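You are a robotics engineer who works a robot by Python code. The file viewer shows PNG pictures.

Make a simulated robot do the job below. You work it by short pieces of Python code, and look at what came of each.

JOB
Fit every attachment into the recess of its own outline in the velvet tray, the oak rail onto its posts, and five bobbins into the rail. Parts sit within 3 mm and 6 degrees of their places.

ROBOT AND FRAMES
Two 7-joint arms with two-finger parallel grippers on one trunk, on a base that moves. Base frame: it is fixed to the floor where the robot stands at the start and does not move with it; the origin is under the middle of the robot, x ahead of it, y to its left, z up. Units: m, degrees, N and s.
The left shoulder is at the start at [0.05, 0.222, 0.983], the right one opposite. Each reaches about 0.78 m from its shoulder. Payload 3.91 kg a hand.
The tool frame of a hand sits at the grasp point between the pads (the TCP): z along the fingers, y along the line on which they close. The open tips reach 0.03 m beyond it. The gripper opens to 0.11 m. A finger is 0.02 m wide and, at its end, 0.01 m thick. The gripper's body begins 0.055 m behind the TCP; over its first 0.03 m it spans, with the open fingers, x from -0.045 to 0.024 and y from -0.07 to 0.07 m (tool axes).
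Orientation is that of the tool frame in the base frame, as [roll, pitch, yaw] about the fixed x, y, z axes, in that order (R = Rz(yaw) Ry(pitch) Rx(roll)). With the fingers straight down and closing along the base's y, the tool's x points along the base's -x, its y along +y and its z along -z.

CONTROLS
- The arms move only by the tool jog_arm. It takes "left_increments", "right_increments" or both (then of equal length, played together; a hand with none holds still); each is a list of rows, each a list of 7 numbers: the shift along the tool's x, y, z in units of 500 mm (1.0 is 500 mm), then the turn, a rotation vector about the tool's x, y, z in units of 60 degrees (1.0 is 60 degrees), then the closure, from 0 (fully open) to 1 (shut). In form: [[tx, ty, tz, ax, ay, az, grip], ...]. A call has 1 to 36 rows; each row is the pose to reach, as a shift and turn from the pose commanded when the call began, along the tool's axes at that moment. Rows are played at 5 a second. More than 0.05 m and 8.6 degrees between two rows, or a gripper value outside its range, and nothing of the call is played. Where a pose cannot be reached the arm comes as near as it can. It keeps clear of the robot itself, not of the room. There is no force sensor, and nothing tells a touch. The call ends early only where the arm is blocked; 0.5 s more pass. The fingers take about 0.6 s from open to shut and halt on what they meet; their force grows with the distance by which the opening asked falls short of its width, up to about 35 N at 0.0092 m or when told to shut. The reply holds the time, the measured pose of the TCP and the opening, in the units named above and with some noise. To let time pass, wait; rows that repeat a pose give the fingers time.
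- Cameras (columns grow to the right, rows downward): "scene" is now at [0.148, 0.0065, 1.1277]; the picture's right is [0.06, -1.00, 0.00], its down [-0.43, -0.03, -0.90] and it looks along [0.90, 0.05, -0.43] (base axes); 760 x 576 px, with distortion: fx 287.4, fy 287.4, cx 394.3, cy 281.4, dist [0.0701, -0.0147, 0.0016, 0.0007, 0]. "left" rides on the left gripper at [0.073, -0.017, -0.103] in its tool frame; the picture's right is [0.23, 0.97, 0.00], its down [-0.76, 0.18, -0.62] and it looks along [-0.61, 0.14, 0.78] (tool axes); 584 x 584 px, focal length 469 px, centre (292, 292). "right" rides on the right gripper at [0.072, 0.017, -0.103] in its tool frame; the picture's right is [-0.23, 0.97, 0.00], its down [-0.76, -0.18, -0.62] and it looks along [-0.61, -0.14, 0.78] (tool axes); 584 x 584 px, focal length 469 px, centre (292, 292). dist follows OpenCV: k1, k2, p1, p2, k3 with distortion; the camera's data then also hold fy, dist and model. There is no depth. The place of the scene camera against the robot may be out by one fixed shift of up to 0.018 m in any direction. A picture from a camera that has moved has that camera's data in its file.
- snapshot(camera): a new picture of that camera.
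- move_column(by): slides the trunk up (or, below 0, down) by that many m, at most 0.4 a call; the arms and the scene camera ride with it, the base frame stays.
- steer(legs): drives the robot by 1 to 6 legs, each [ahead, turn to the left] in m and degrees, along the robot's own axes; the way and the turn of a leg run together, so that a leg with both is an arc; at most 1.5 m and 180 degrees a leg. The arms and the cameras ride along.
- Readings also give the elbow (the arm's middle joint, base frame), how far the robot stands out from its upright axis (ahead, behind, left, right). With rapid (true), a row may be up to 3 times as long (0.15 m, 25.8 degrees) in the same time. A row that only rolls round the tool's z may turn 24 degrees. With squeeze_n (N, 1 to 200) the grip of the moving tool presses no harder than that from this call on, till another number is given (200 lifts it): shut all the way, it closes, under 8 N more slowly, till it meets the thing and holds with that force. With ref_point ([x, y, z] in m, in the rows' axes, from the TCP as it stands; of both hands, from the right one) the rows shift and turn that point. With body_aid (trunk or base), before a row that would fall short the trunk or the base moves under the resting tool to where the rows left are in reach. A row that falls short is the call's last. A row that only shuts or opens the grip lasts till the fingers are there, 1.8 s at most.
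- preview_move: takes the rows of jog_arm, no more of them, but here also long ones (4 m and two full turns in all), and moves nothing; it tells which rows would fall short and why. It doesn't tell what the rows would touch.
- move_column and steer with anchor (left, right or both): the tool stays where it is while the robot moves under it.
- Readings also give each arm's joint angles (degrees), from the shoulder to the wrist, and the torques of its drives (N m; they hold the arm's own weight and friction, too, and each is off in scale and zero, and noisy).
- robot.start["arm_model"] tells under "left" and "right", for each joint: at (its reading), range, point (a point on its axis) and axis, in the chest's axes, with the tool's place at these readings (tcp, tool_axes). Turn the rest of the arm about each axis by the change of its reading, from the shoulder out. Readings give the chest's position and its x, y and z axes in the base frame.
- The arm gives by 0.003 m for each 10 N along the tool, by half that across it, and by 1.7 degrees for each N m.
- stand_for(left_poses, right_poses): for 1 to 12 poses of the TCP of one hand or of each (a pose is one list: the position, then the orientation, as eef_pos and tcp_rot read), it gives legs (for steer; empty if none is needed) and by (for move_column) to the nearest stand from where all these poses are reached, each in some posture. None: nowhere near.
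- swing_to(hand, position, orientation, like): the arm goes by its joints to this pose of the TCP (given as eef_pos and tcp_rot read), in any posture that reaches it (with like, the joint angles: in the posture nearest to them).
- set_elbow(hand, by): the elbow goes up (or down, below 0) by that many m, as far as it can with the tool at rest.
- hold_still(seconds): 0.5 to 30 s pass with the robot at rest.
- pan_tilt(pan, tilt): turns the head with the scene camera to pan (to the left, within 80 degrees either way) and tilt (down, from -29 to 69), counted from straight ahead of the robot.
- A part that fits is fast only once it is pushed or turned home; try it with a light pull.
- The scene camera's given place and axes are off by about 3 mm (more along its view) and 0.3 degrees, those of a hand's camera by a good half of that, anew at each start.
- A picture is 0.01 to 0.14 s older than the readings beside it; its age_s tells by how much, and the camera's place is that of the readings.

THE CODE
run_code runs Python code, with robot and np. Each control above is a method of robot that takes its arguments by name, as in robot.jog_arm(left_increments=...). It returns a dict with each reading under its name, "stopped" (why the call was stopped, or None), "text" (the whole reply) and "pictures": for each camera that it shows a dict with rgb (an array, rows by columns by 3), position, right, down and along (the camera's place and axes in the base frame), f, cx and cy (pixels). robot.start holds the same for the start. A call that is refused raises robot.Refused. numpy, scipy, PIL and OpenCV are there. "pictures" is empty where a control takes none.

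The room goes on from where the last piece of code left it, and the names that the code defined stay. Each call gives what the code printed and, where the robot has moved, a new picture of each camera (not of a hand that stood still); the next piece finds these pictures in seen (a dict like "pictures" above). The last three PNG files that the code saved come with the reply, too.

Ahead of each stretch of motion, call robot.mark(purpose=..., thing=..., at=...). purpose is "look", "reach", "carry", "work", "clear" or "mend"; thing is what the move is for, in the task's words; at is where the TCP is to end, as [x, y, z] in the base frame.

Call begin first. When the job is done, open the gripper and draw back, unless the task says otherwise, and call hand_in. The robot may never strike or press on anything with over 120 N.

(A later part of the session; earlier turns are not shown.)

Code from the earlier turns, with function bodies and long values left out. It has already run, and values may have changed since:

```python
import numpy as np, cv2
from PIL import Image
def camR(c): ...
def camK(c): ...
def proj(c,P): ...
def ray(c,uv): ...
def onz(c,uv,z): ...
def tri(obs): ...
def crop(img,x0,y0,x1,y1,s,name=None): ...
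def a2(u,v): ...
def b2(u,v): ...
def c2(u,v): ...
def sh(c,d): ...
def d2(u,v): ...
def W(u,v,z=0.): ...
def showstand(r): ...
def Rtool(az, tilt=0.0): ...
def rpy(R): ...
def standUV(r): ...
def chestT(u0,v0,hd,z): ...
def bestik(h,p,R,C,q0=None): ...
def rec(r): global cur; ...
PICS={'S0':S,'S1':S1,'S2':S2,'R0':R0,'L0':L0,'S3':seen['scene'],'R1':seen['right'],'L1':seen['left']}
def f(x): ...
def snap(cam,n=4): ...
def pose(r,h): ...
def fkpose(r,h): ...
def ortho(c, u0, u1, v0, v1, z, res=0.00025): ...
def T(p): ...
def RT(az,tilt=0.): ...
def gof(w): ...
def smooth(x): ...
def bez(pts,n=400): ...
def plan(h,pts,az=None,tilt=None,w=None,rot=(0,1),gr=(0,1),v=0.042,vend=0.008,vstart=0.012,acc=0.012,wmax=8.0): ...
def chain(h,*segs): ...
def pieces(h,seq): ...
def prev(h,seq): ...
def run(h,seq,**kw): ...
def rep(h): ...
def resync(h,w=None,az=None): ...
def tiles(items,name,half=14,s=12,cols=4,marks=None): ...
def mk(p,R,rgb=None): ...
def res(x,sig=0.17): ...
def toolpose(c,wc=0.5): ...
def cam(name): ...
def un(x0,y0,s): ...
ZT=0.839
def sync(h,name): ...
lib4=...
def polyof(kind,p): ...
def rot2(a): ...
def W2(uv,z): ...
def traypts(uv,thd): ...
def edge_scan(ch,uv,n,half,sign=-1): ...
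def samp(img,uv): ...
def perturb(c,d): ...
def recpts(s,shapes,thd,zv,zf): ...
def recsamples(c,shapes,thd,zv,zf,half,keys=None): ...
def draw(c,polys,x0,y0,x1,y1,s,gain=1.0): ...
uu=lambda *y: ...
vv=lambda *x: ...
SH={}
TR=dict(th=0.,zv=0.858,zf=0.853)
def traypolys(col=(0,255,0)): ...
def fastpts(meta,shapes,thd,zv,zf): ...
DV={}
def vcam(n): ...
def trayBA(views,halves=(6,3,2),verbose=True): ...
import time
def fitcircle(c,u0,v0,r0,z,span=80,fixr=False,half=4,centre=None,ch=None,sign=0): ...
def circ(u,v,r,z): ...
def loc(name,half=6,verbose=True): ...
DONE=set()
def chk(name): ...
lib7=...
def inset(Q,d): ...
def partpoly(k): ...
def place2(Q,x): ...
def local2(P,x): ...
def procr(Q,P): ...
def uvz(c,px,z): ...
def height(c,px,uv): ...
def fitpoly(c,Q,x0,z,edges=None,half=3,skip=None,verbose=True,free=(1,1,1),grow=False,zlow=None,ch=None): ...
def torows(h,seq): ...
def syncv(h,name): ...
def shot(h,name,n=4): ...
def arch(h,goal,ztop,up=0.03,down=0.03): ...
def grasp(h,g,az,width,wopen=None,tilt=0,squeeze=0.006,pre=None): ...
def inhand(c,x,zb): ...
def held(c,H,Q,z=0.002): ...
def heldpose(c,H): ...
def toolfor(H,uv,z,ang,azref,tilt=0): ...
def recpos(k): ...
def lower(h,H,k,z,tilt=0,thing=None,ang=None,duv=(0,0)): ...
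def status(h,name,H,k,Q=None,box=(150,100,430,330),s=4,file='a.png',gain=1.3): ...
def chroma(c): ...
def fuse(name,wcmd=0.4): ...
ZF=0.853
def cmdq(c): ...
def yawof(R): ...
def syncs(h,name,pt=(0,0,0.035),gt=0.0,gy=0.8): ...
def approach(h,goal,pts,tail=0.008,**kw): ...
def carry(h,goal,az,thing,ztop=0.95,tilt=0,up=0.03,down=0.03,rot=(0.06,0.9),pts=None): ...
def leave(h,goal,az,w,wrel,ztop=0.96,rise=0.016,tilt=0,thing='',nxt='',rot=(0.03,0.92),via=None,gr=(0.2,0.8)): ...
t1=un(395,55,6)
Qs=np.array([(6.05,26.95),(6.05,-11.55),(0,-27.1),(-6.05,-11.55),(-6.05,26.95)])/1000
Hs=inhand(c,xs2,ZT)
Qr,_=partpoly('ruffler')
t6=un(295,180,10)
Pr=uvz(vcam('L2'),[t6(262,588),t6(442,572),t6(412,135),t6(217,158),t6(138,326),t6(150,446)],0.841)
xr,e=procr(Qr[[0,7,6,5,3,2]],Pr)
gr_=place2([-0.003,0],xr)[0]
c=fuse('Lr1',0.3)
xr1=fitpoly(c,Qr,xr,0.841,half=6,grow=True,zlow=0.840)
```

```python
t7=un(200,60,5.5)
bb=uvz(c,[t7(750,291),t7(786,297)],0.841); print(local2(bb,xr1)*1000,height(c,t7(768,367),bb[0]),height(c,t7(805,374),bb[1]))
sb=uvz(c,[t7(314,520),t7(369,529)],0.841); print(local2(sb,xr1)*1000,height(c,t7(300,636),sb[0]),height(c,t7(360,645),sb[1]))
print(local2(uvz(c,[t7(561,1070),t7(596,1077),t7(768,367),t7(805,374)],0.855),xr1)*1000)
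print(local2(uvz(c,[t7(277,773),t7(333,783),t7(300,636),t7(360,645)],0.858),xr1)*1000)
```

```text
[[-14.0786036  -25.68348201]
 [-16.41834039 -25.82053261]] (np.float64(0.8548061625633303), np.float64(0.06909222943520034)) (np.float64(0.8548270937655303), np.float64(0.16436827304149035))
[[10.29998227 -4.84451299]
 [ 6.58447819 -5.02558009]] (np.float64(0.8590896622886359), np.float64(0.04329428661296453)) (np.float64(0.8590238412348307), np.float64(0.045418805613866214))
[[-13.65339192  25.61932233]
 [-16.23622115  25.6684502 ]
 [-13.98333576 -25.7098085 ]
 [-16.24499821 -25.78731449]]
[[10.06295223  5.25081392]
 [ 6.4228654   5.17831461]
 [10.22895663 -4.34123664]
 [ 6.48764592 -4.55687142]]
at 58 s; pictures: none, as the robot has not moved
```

```python
syncs('left','Lr1',gt=0.6)
g=W(*place2([-0.00305,0],xr1)[0],ZT+0.008+0.03)
robot.mark(purpose="reach",thing="ruffler",at=g.tolist())
grasp('left',g,xr1[2]+90,0.0265); shot('left','Lr2'); c=fuse('Lr2')
xr2=fitpoly(c,Qr,xr1,0.841,half=4,grow=True,zlow=0.840)
Image.fromarray(draw(c,[(W2(place2(Qr,xr2),0.841),(255,0,0))],200,100,380,310,5.5,1.3)).save('b.png')
Hr=inhand(c,xr2,ZT); print(Hr[0]*1000)
if abs(cur['left_width']-0.026)<0.002:
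    tp,az=toolfor(Hr,recpos('ruffler'),TR['zv']+0.006,TR['th'],90); print(T(tp),az)
    if carry('left',tp,az,'ruffler',ztop=0.955,up=0.05,down=0.025):
        shot('left','Lr3'); c=status('left','Lr3',Hr,'ruffler',Qr,box=(170,80,410,320),s=5)
```

```text
sync [-0.47 -0.29 -0.44] [ 0.34  0.28 -0.06]
left t 59.8 T [ 0.8403 -0.1102  0.8778] err mm [1.1 0.9 0.8] rot err [-0.19 -0.07  0.04] w 0.0265 q [88.3, 22.8, -102.4, 52.3, -83.0, 78.6, -130.6] elbow [0.58 0.02 1.12] chest z 1.1334
fit [ 8.4061e+02 -1.1364e+02 -6.9970e+01 -2.5000e-01] {0: (19, -0.24), 1: (2, 0.28), 2: (1, -0.03), 3: (9, 0.18), 4: (19, 0.15), 5: (21, -0.07), 6: (40, 0.04), 7: (17, -0.05)}
[ 0.40788981 -3.04744022 37.9381226 ]
[ 0.59532265 -0.35313965  0.90322926] 89.7173873674534
left t 63.9 T [ 0.5954 -0.352   0.9036] err mm [0.1 1.1 0.4] rot err [-0.1   0.1  -0.32] w 0.0265 q [100.7, 4.8, -107.7, 101.2, -82.4, 71.7, 3.7] elbow [ 0.59 -0.08  1.18] chest z 1.1322
loc Lr3 170 med 0.09 d [-0.31  0.17 -0.6 ] [ 0.15 -0.08  0.14] sd [0.07 0.04 0.1  0.05 0.06 0.03]
ruffler off mm [0.07 0.84] z above floor 12.27 ang -0.13 tilt 0.24 cmd err [ 0.06  0.78 -0.02]
at 64 s; pictures: scene, left, b.png, a.png
```

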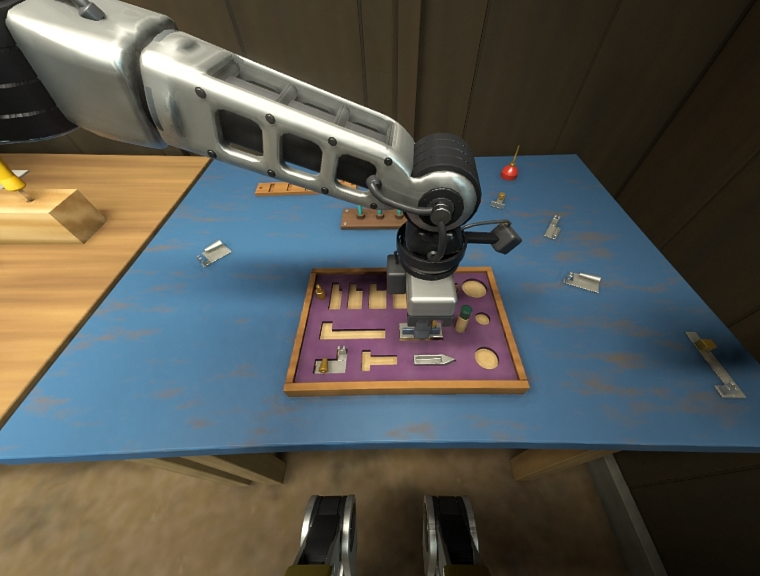

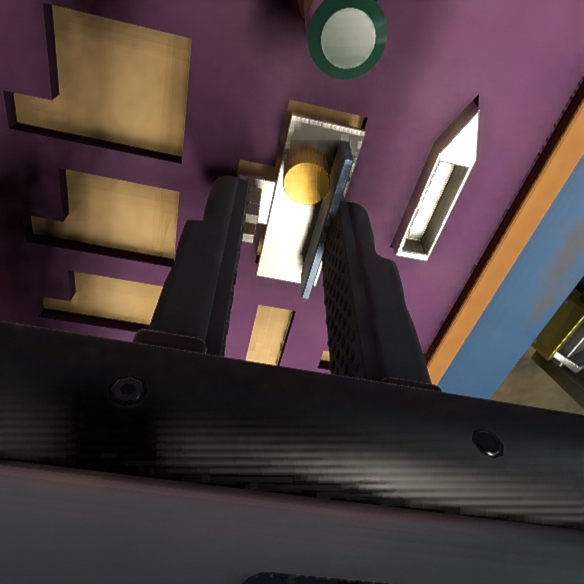

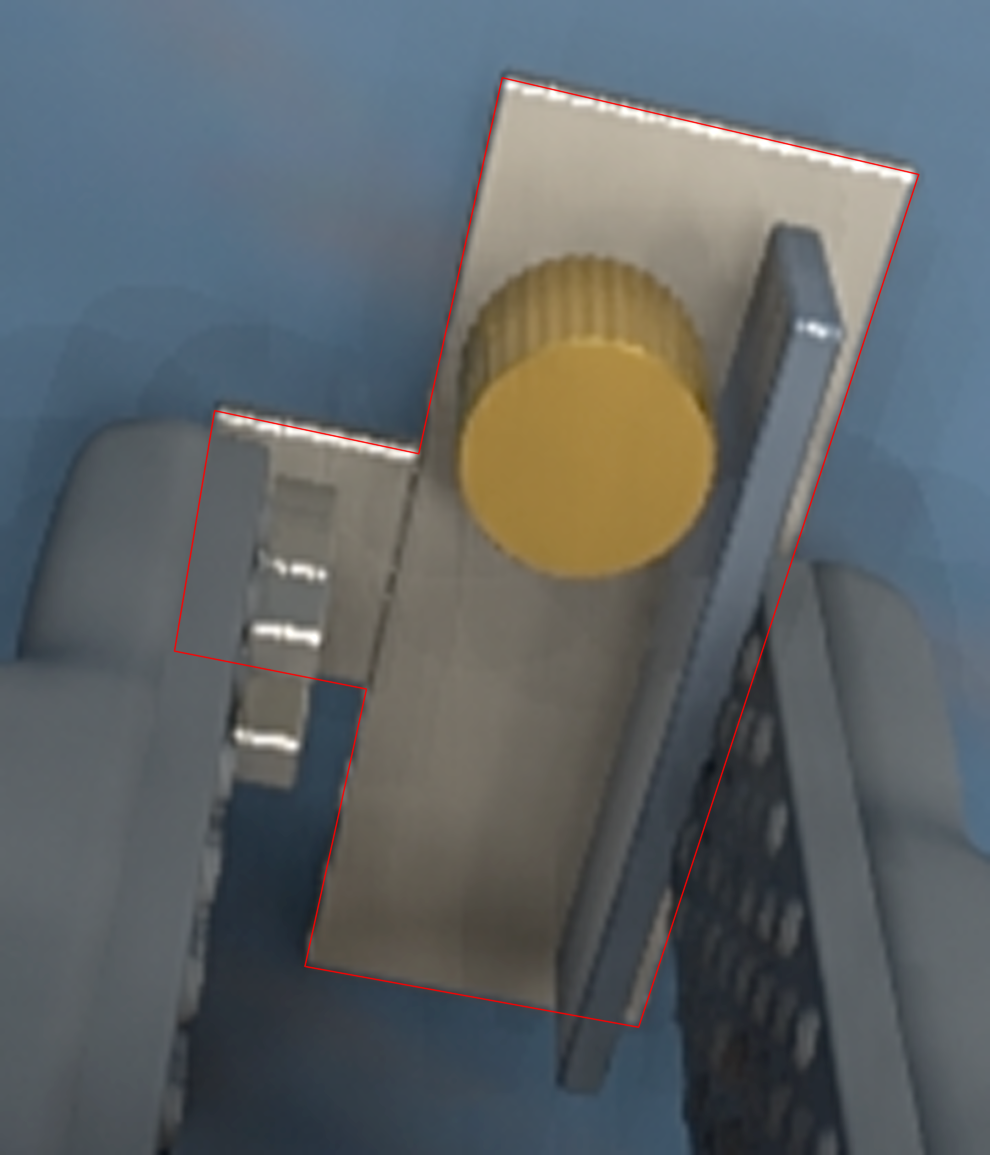

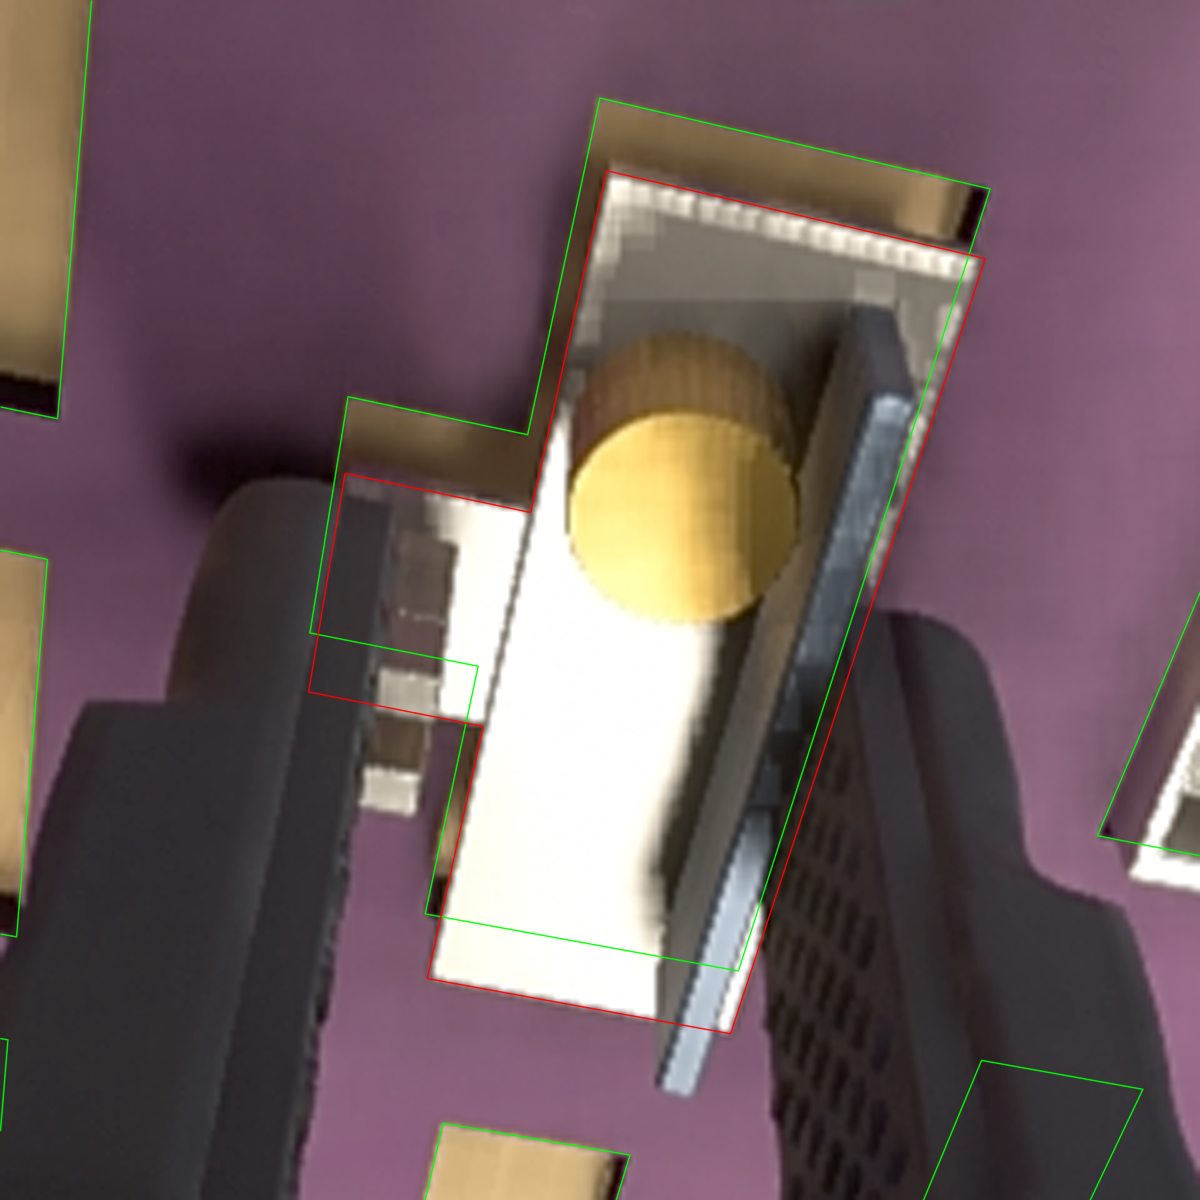

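```python
syncs('left','Lr3',pt=Hr[0])
lower('left',Hr,'ruffler',ZF-0.001); shot('left','Lr4'); c=status('left','Lr4',Hr,'ruffler',Qr,box=(170,80,410,320),s=4)
QH={k:partpoly(k)[0] for k in ('H1','H2','H3','H4','H5')}
Ph=uvz(vcam('L2'),[t1(380,650),t1(387,832),t1(131,797)],0.841)
for k in QH: print(k,procr(QH[k][[0,3,5]],Ph))
```

```text
sync [ 0.07  0.84 -0.02] [ 0.1  -0.   -0.13]
left t 65.0 T [ 0.5948 -0.3528  0.8919] err mm [-0.5  0.3  2. ] rot err [-0.   -0.1   0.38] w 0.0265 q [99.4, 4.3, -108.8, 100.7, -83.7, 70.7, 4.5] elbow [ 0.6  -0.08  1.18] chest z 1.1323
loc Lr4 132 med 0.12 d [-0.07 -0.28  0.11] [0.16 0.06 0.08] sd [0.06 0.04 0.13 0.08 0.07 0.03]
ruffler off mm [-0.08 -0.2 ] z above floor 0.46 ang 0.39 tilt 0.24 cmd err [-0.14 -0.34  1.46]
H1 (array([7.65866212e-01, 1.76561591e-02, 1.33009685e+02]), array([ 8.87420898, 13.05078368,  4.19667873]))
H2 (array([7.65773683e-01, 1.76927694e-02, 1.34446906e+02]), array([6.69199601, 9.97842459, 3.29887988]))
H3 (array([7.65726448e-01, 1.77684232e-02, 1.35828950e+02]), array([4.44597218, 6.74526121, 2.31390046]))
H4 (array([7.65674705e-01, 1.78166929e-02, 1.36950111e+02]), array([2.3289428 , 3.52048927, 1.20656781]))
H5 (array([7.65635914e-01, 1.78755144e-02, 1.38029010e+02]), array([0.23879185, 0.25743483, 0.07803562]))
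at 65 s; pictures: scene, left, a.png
```

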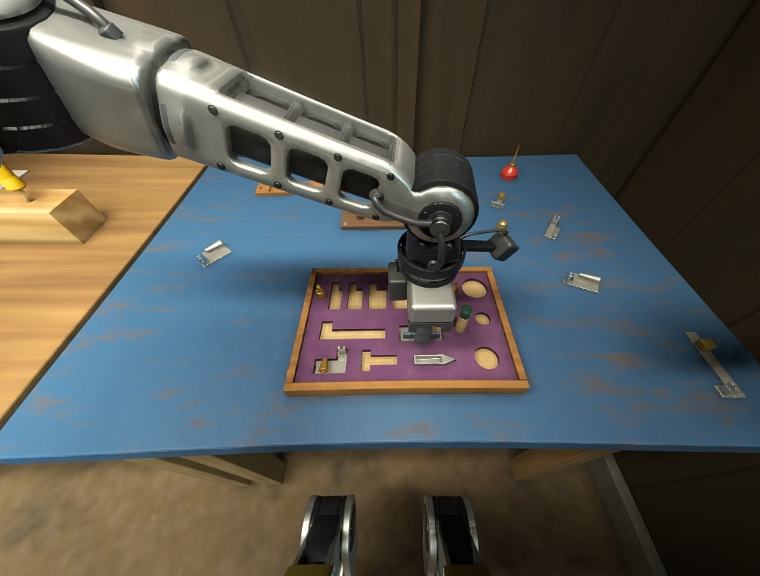

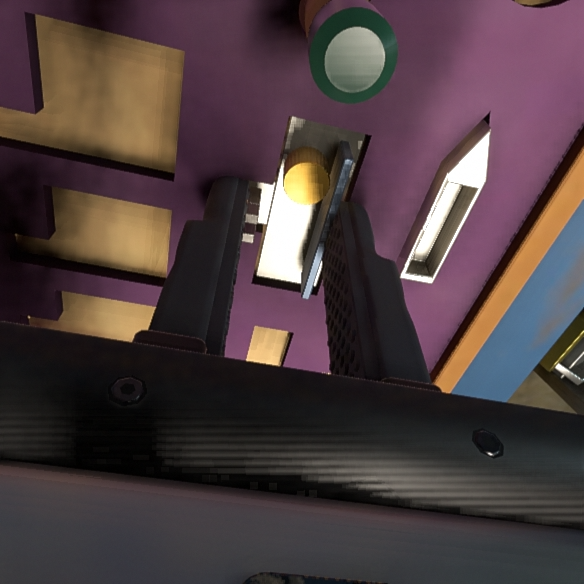

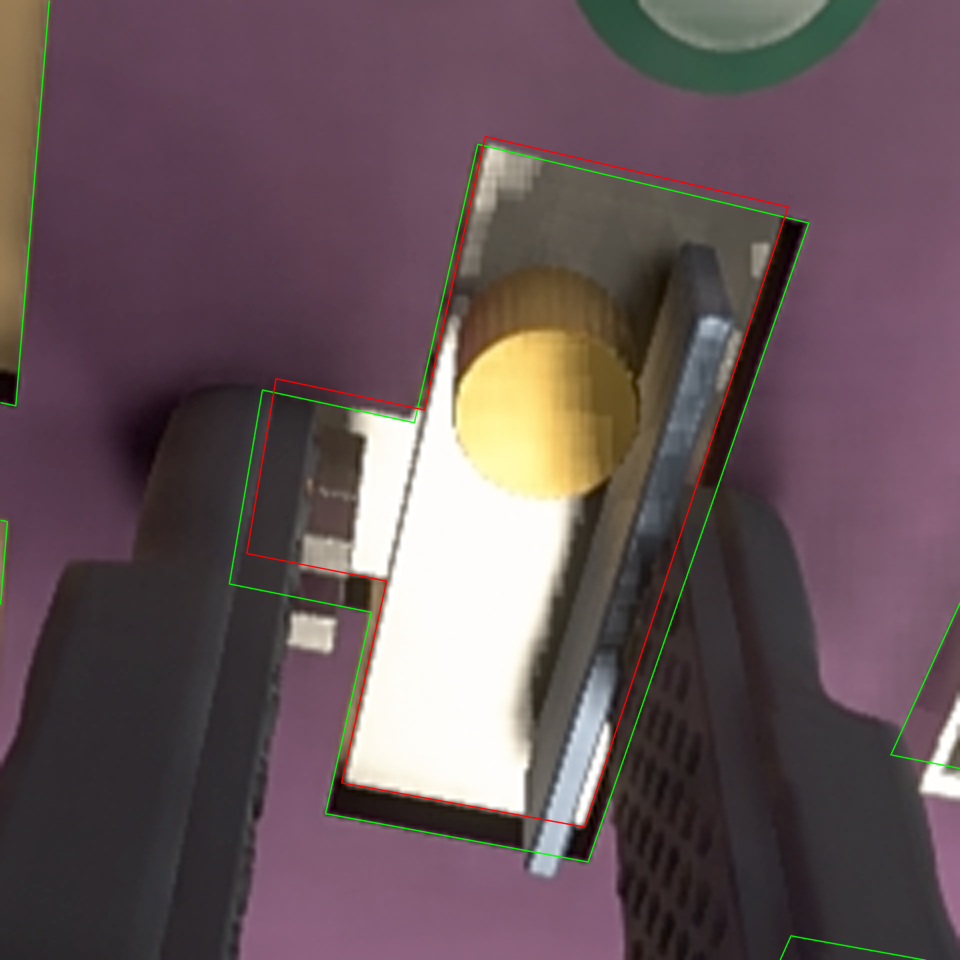

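```python
xA=np.array([0.76564,0.01788,138.0]); Q5=QH['H5']; print(Q5*1000)
def shankof(Q): return np.array([Q[0,0]-0.0044,(Q[0,1]+Q[1,1])/2])
gA=place2(shankof(Q5)+[0.002,0],xA)[0]
leave('left',W(*gA,0.902),az=xA[2],w=0.034,wrel=0.035,ztop=0.945,thing='ruffler',nxt='widest hemmer'); DONE.add('ruffler')
shot('left','LA1'); c=fuse('LA1',0.3); xA1=fitpoly(c,Q5,xA,0.841,half=6,grow=True)
Image.fromarray(draw(c,[(W2(place2(Q5,xA1),0.841),(255,0,0))],170,20,370,240,5.5,1.3)).save('a.png')
```

```text
[[ 21.70178055  15.68856166]
 [ 21.70178055   5.56700992]
 [  7.74778703   5.56700992]
 [  7.74778703 -20.45557158]
 [-30.24956758 -20.45557158]
 [-30.24956758  15.68856166]]
left t 65.6 T [ 0.595  -0.3529  0.89  ] err mm [-0.4  0.2  0.1] rot err [-0.   -0.1   0.38] w 0.0354 q [99.3, 4.3, -108.9, 100.7, -84.0, 70.5, 4.6] elbow [ 0.6  -0.08  1.17] chest z 1.1322
left t 69.6 T [0.7442 0.0218 0.9037] err mm [-0.  -1.1  1.7] rot err [ 0.08 -0.21 -0.1 ] w 0.0344 q [102.8, 53.4, -116.8, 85.9, -81.0, 74.1, -11.8] elbow [0.49 0.15 1.17] chest z 1.1339
fit [ 7.6479e+02  1.7180e+01  1.3777e+02 -1.6000e-01] {1: (1, 1.6), 3: (4, -0.05), 4: (34, 0.01), 5: (45, -0.0)}
at 70 s; pictures: scene, left, a.png
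```

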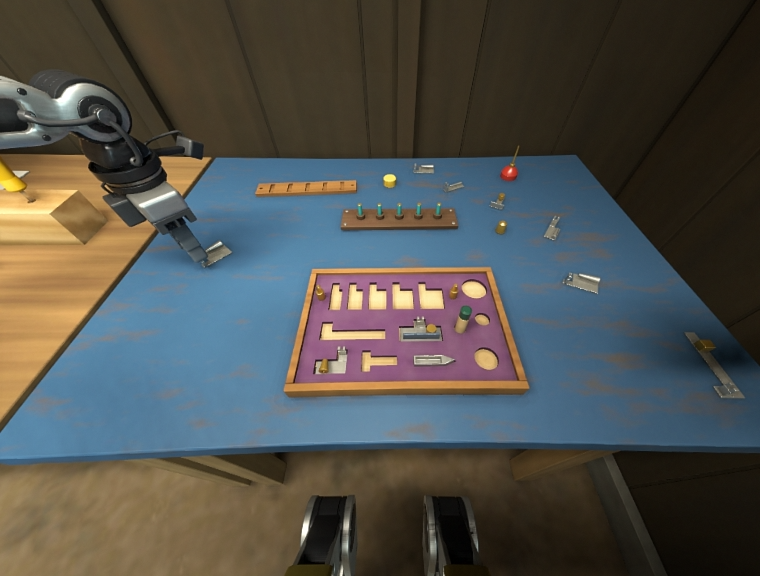

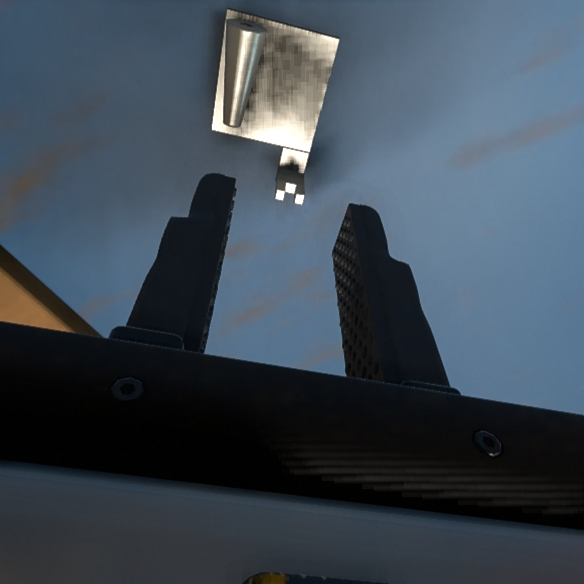

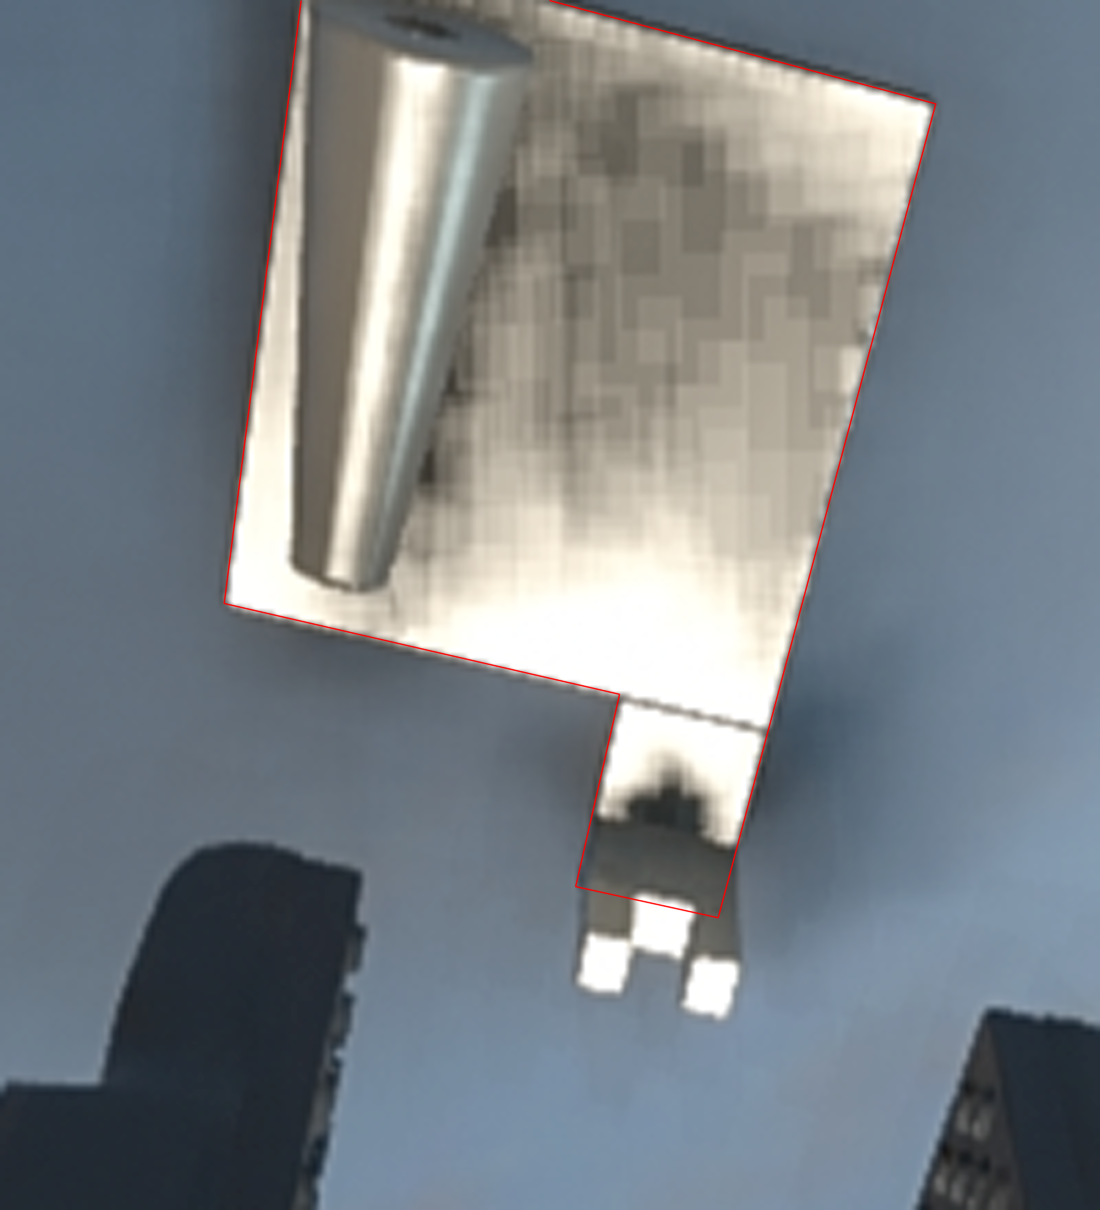

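```python
exec(lib7.replace('1.25*co[:,0]','1.1*co[:,0]').replace('CLR=0.0009','CLR=0.0008'))
xA1=fitpoly(c,Q5,xA1,0.841,half=3,grow=True)
t8=un(170,20,5.5)
sb=uvz(c,[t8(597,816),t8(737,850)],0.841); print(local2(sb,xA1)*1000,height(c,t8(584,933),sb[0]),height(c,t8(741,963),sb[1]))
print(local2(uvz(c,[t8(584,933),t8(741,963),t8(577,988),t8(730,1020)],0.858),xA1)*1000,shankof(Q5)*1000)
print('scroll small end',local2(uvz(c,[t8(290,562),t8(390,580)],0.845),xA1)*1000)
syncs('left','LA1',gt=0.6)
g=W(*place2(shankof(Q5)+[0.002,0],xA1)[0],ZT+0.008+0.03)
robot.mark(purpose="reach",thing="widest hemmer",at=g.tolist())
grasp('left',g,xA1[2],0.0096); shot('left','LA2'); c=fuse('LA2')
xA2=fitpoly(c,Q5,xA1,0.841,half=9,grow=True)
Image.fromarray(draw(c,[(W2(place2(Q5,xA2),0.841),(255,0,0))],170,30,370,270,5,1.3)).save('b.png')
```

```text
fit [ 7.6474e+02  1.7190e+01  1.3780e+02 -1.4000e-01] {1: (5, 1.6), 2: (24, -0.32), 3: (35, 0.13), 4: (34, -0.08), 5: (45, 0.12)}
[[16.31955804  5.91732205]
 [16.52297686 15.74343246]] (np.float64(0.8586278597096546), np.float64(0.3779215473621559)) (np.float64(0.8577679296875187), np.float64(0.04771682221043043))
[[16.68233742  5.59046147]
 [16.42382799 15.66461908]
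 [20.50604386  5.94931085]
 [20.47117866 15.96036241]] [17.30178055 10.62778579]
scroll small end [[  2.67428375 -16.42796756]
 [  2.3518771  -10.20219886]]
sync [ 0.41 -0.74  0.96] [ 0.05 -0.22 -0.11]
left t 71.2 T [0.7434 0.0237 0.8765] err mm [ 0.1  1.4 -0.5] rot err [-0.01  0.28  0.1 ] w 0.0095 q [99.5, 52.6, -117.2, 84.8, -81.9, 71.4, -11.9] elbow [0.5  0.14 1.16] chest z 1.1339
fit [ 7.6482e+02  1.7560e+01  1.3816e+02 -6.0000e-02] {1: (4, -0.69), 2: (15, -0.51), 3: (29, 0.12), 4: (34, -0.06), 5: (44, 0.07)}
at 71 s; pictures: scene, left, b.png
```

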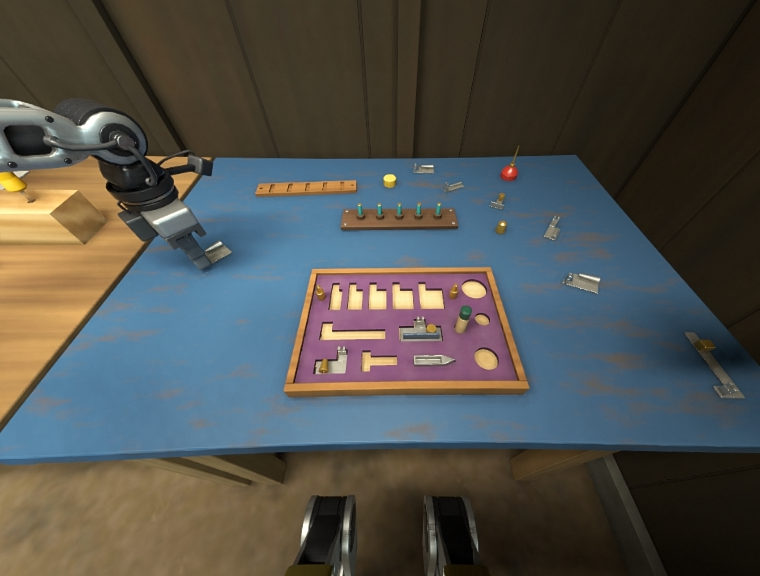

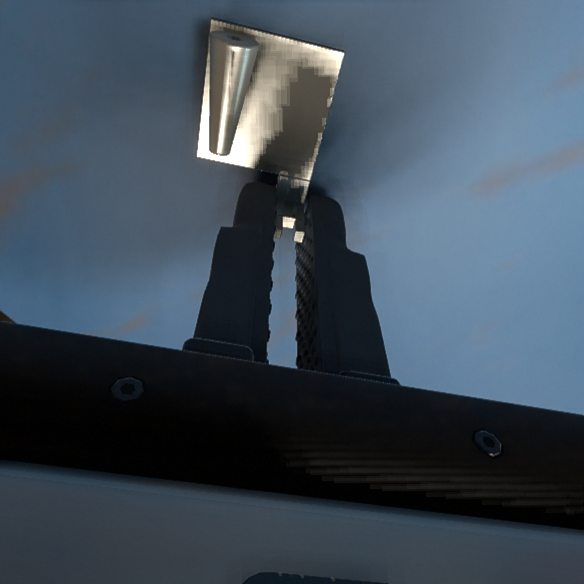

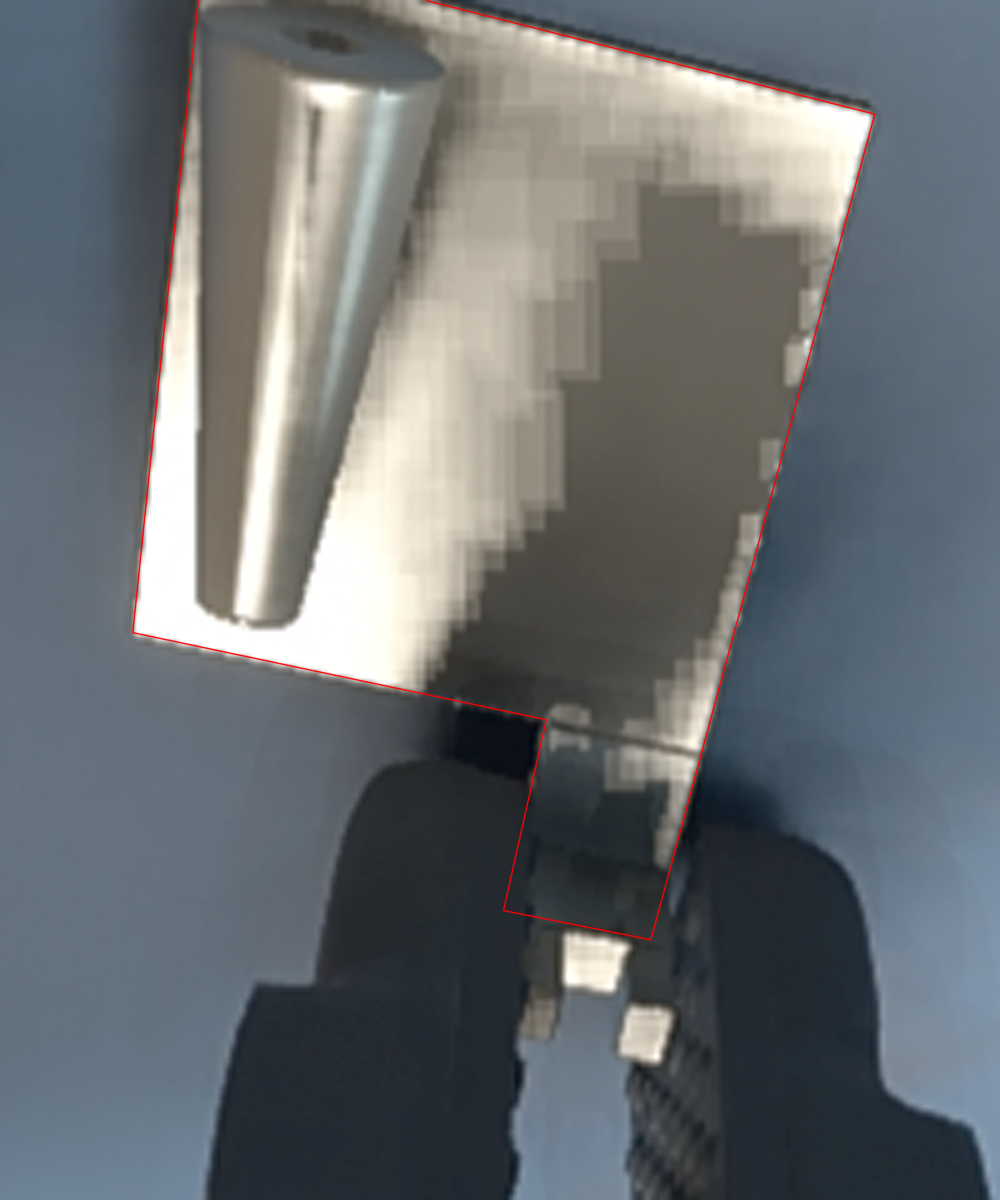

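```python
def shankof(Q): return np.array([Q[0,0]-0.0033,(Q[0,1]+Q[1,1])/2])
HA=inhand(c,xA2,ZT); print(HA[0]*1000)
tp,az=toolfor(HA,recpos('H5'),TR['zv']+0.006,TR['th'],0); print(T(tp),az)
if carry('left',tp,az,'widest hemmer',ztop=0.96,up=0.05,down=0.035,rot=(0.05,0.85)):
    shot('left','LA3'); c=status('left','LA3',HA,'H5',Q5,box=(150,0,420,270),s=4.5)
```

```text
[ 19.32078914 -10.75523469  37.73081174]
[ 0.68244374 -0.3624944   0.90302195] -0.2730401056897733
left t 76.7 T [ 0.6806 -0.3612  0.9016] err mm [-1.8  1.3 -1.4] rot err [ 0.2  -0.1   0.27] w 0.0095 q [95.4, 1.9, -104.5, 79.6, -82.0, 77.1, -103.2] elbow [ 0.6  -0.09  1.16] chest z 1.1309
loc LA3 128 med 0.16 d [-0.2  -0.33  0.06] [-0.37 -0.41 -0.07] sd [0.08 0.05 0.08 0.05 0.1  0.03]
H5 off mm [-0.45  0.09] z above floor 11.35 ang 0.21 tilt 0.54 cmd err [-0.81  0.35 -0.83]
at 77 s; pictures: scene, left, a.png
```

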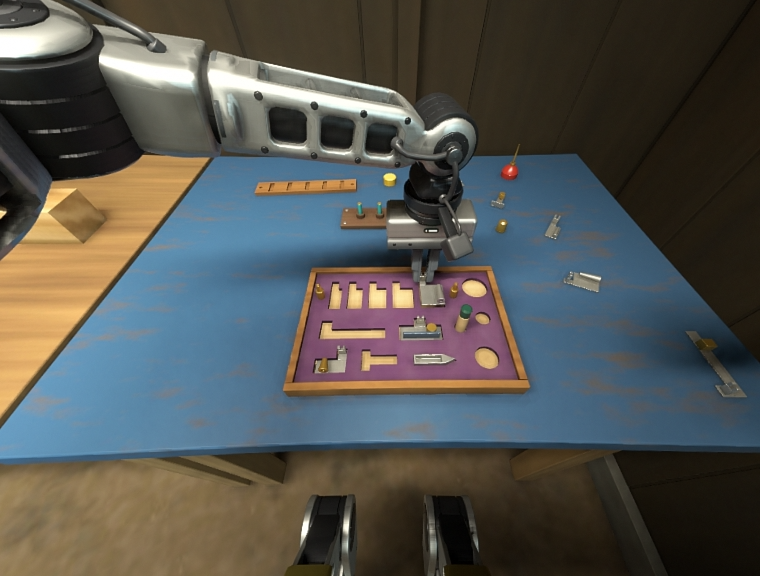

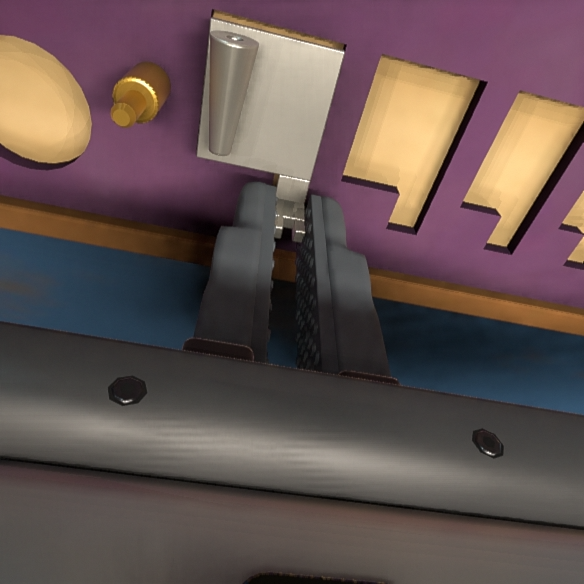

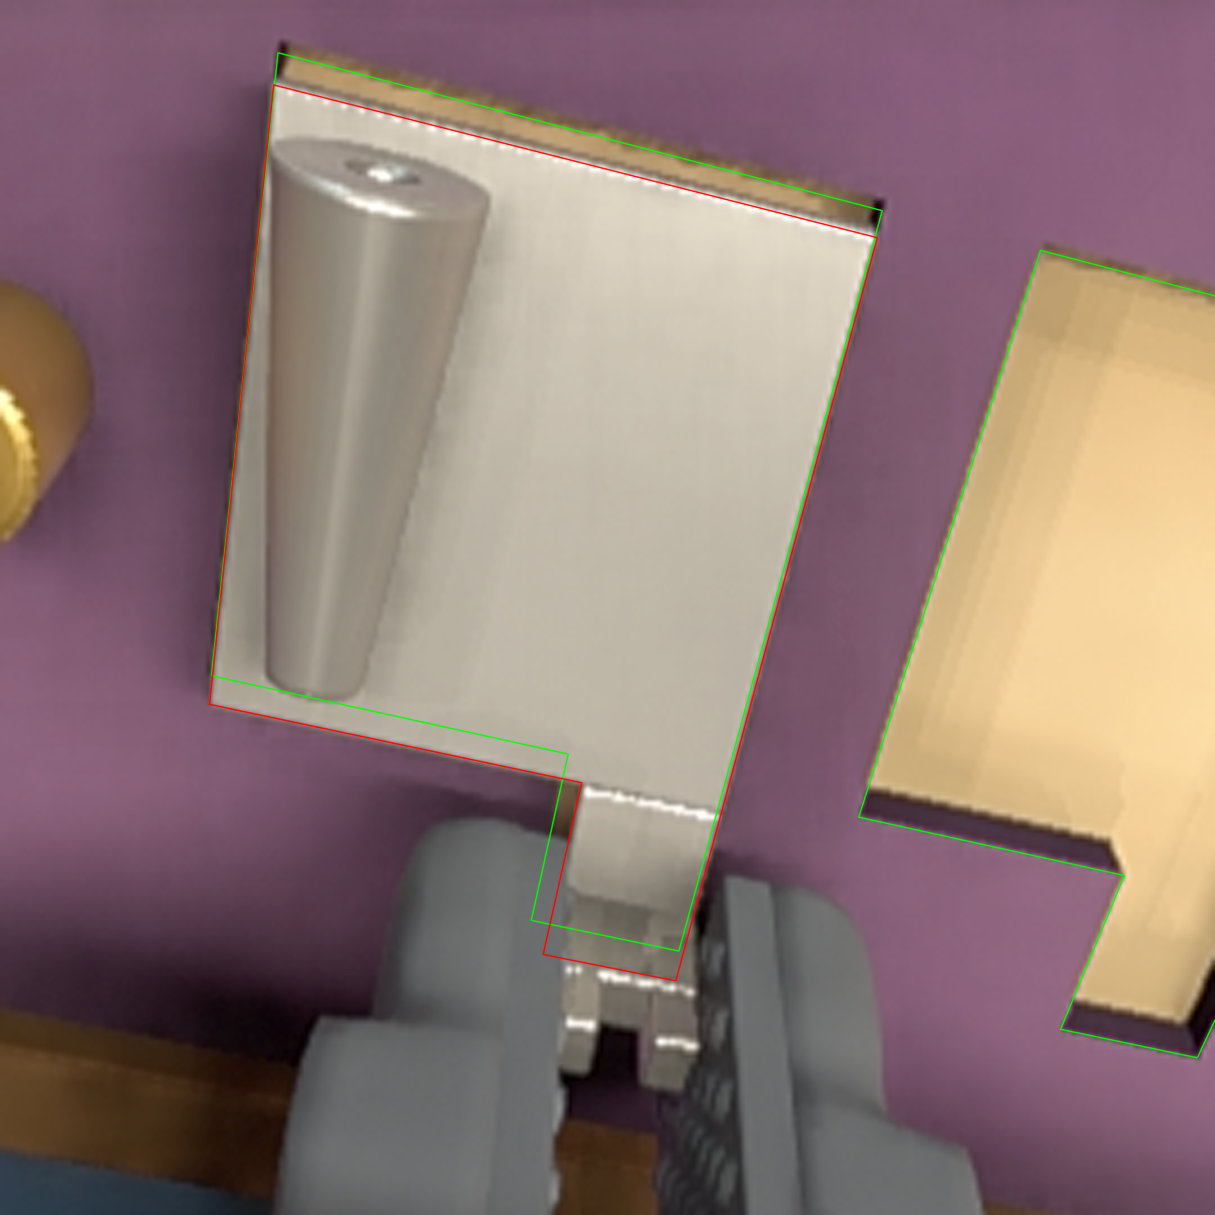

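```python
lib4b=lib4.replace("G=c['rgb'][...,1].astype(np.float32)","G=c['rgb'][...,1].astype(np.float32)-c['rgb'][...,2].astype(np.float32)").replace("&(co[:,1]<0.75*ci[:,1])&(g>6)","&(co[:,1]<1.05*co[:,2]+2)&(g>3)").replace("if keys is not None and k not in keys: continue","if (keys is not None and k not in keys) or k in c.get('full',()): continue")
exec(lib4b)
_vc=vcam
def vcam(n):
    c=perturb(cam(n),DV.get(n,np.zeros(6))); c['full']=FULL.get(n,()); return c
FULL={'Lb3':{'needle'},'Ls3':{'needle','binder','shuttle'},'Lr3':{'needle','binder','shuttle','ruffler'},'LA3':{'needle','binder','shuttle','ruffler'}}
old={k:v[1].copy() for k,v in SH.items()}
t0=time.time(); trayBA(['R0','R1','L2','Ln3','Ln5','Lb3','Ls3','Lr3','LA3'],halves=(4,2)); print(time.time()-t0)
for k,(kind,p) in SH.items(): print(k,(p*1000).round(1),np.diff(p*1000).round(1))
c=status('left','LA3',HA,'H5',Q5,box=(150,0,584,270),s=3.5)
```

```text
R0 562 med|e| 0.16 [ 0.51  0.52  0.51  0.05  0.01 -0.15]
R1 575 med|e| 0.07 [-0.05  0.11  0.33  0.07  0.02 -0.14]
L2 170 med|e| 0.08 [ 0.1  -0.32 -0.16 -0.05 -0.01  0.06]
Ln3 294 med|e| 0.06 [-0.09  0.26 -0.25 -0.   -0.19  0.03]
Ln5 275 med|e| 0.07 [-0.2  -0.4  -0.08 -0.07 -0.16  0.11]
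Lb3 140 med|e| 0.11 [-0.29 -0.21 -0.32  0.02  0.12  0.04]
Ls3 116 med|e| 0.05 [-0.31  0.35  0.84  0.1  -0.13  0.07]
Lr3 162 med|e| 0.08 [-0.38  0.09 -0.56  0.22 -0.21  0.03]
LA3 129 med|e| 0.12 [ 0.72 -0.41 -0.31 -0.11 -0.01  0.05]
{'th': np.float64(0.004), 'zv': np.float64(0.8595), 'zf': np.float64(0.8541)} {'left': np.float64(0.30905358508122566), 'right': np.float64(0.5358086619492122)}
12.458612203598022
H1 [ 685.4  671.7  631.9 -214.6 -226.  -232. ] [ -13.8  -39.7 -846.5  -11.5   -6. ]
H2 [ 685.6  671.6  631.9 -242.7 -254.1 -265.1] [ -14.   -39.7 -874.6  -11.4  -11. ]
H3 [ 685.6  671.7  632.  -275.7 -287.2 -303.3] [ -14.   -39.6 -907.8  -11.5  -16.1]
H4 [ 685.6  671.6  632.1 -313.8 -325.3 -346.4] [ -14.   -39.6 -945.8  -11.6  -21. ]
H5 [ 685.6  671.7  632.  -356.8 -368.4 -394.5] [ -14.   -39.6 -988.8  -11.6  -26.1]
tuck [ 610.5  596.6  580.8 -208.5 -224.4 -302.3] [ -13.9  -15.8 -789.3  -15.9  -77.9]
ruffler [ 613.6  601.6  576.9 -322.9 -344.8 -362.5 -384.5] [ -12.   -24.7 -899.8  -22.   -17.6  -22.1]
binder [ 565.7  551.4  531.6 -208.6 -236.6 -250.1] [ -14.3  -19.9 -740.1  -28.1  -13.5]
quilter [ 563.6  555.6  541.8  533.7 -270.8 -282.4 -318.4] [  -8.   -13.8   -8.1 -804.6  -11.5  -36. ]
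shuttle [ 553.9  539.6 -340.9 -382.1 -399. ] [ -14.3 -880.6  -41.2  -16.9]
oil [ 670.8 -446.7   19.8] [-1117.5   466.4]
thimble [ 612.8 -447.8   10.7] [-1060.6   458.5]
needle [ 596.8 -411.7    8.2] [-1008.4   419.9]
wax [ 550.9 -439.7   15.7] [-990.6  455.5]
loc LA3 129 med 0.11 d [ 0.66 -0.5  -0.3 ] [-0.12  0.01  0.05] sd [0.07 0.05 0.06 0.05 0.09 0.02]
H5 off mm [0.11 0.12] z above floor 11.08 ang 0.36 tilt 0.28 cmd err [ 0.04  0.18 -1.19]
at 77 s; pictures: a.png
```

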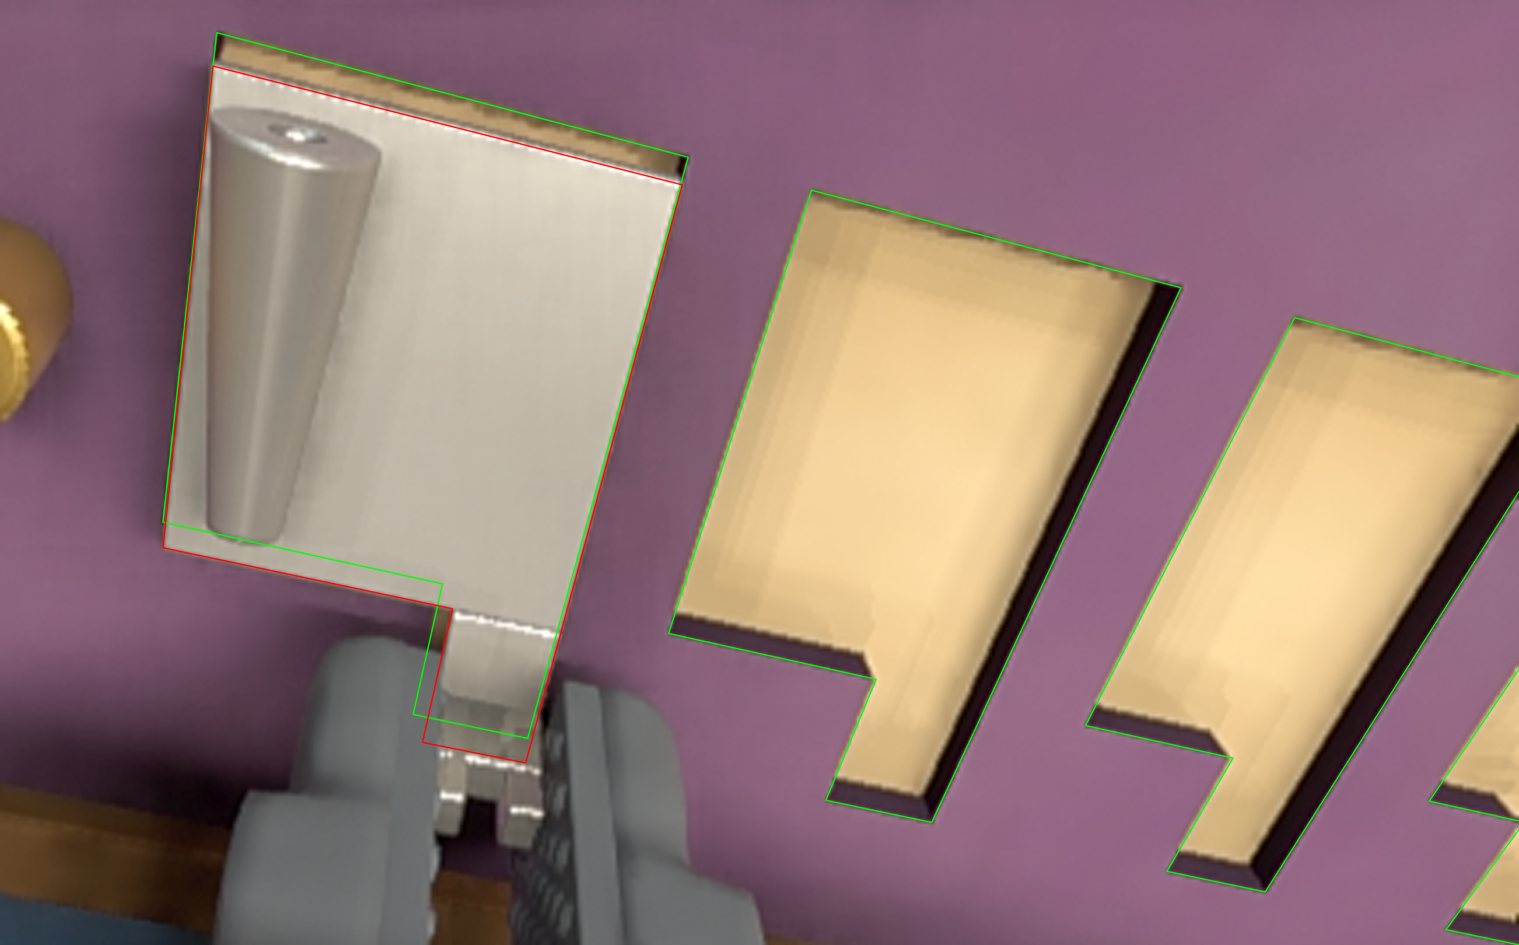

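```python
ZF=0.8533; ZT=0.8392
def syncs2(h,name,H): syncs(h,name,pt=H[0],gy=0.6)
syncs2('left','LA3',HA)
lower('left',HA,'H5',ZF-0.001,thing='widest hemmer'); shot('left','LA4'); c=status('left','LA4',HA,'H5',Q5,box=(150,0,420,270),s=3.5)
Image.fromarray(np.hstack([crop(PICS['R2']['rgb'],220,70,310,240,6),crop(PICS['R2']['rgb'],395,220,525,390,6)])).save('b.png')
```

```text
sync [ 0.15  0.04 -1.21] [-0.04 -0.07  0.33]
left t 77.8 T [ 0.6824 -0.3616  0.8899] err mm [-0.1  1.  -0.1] rot err [ 0.   -0.   -0.19] w 0.0095 q [94.2, 1.6, -105.3, 79.1, -82.9, 76.1, -103.7] elbow [ 0.6  -0.09  1.15] chest z 1.1309
loc LA4 128 med 0.15 d [-0.27 -0.69  0.21] [-0.03 -0.1   0.01] sd [0.06 0.04 0.07 0.05 0.09 0.03]
H5 off mm [0.12 0.23] z above floor -0.8 ang -0.19 tilt 0.2 cmd err [0.08 0.14 0.24]
at 78 s; pictures: scene, left, a.png, b.png
```

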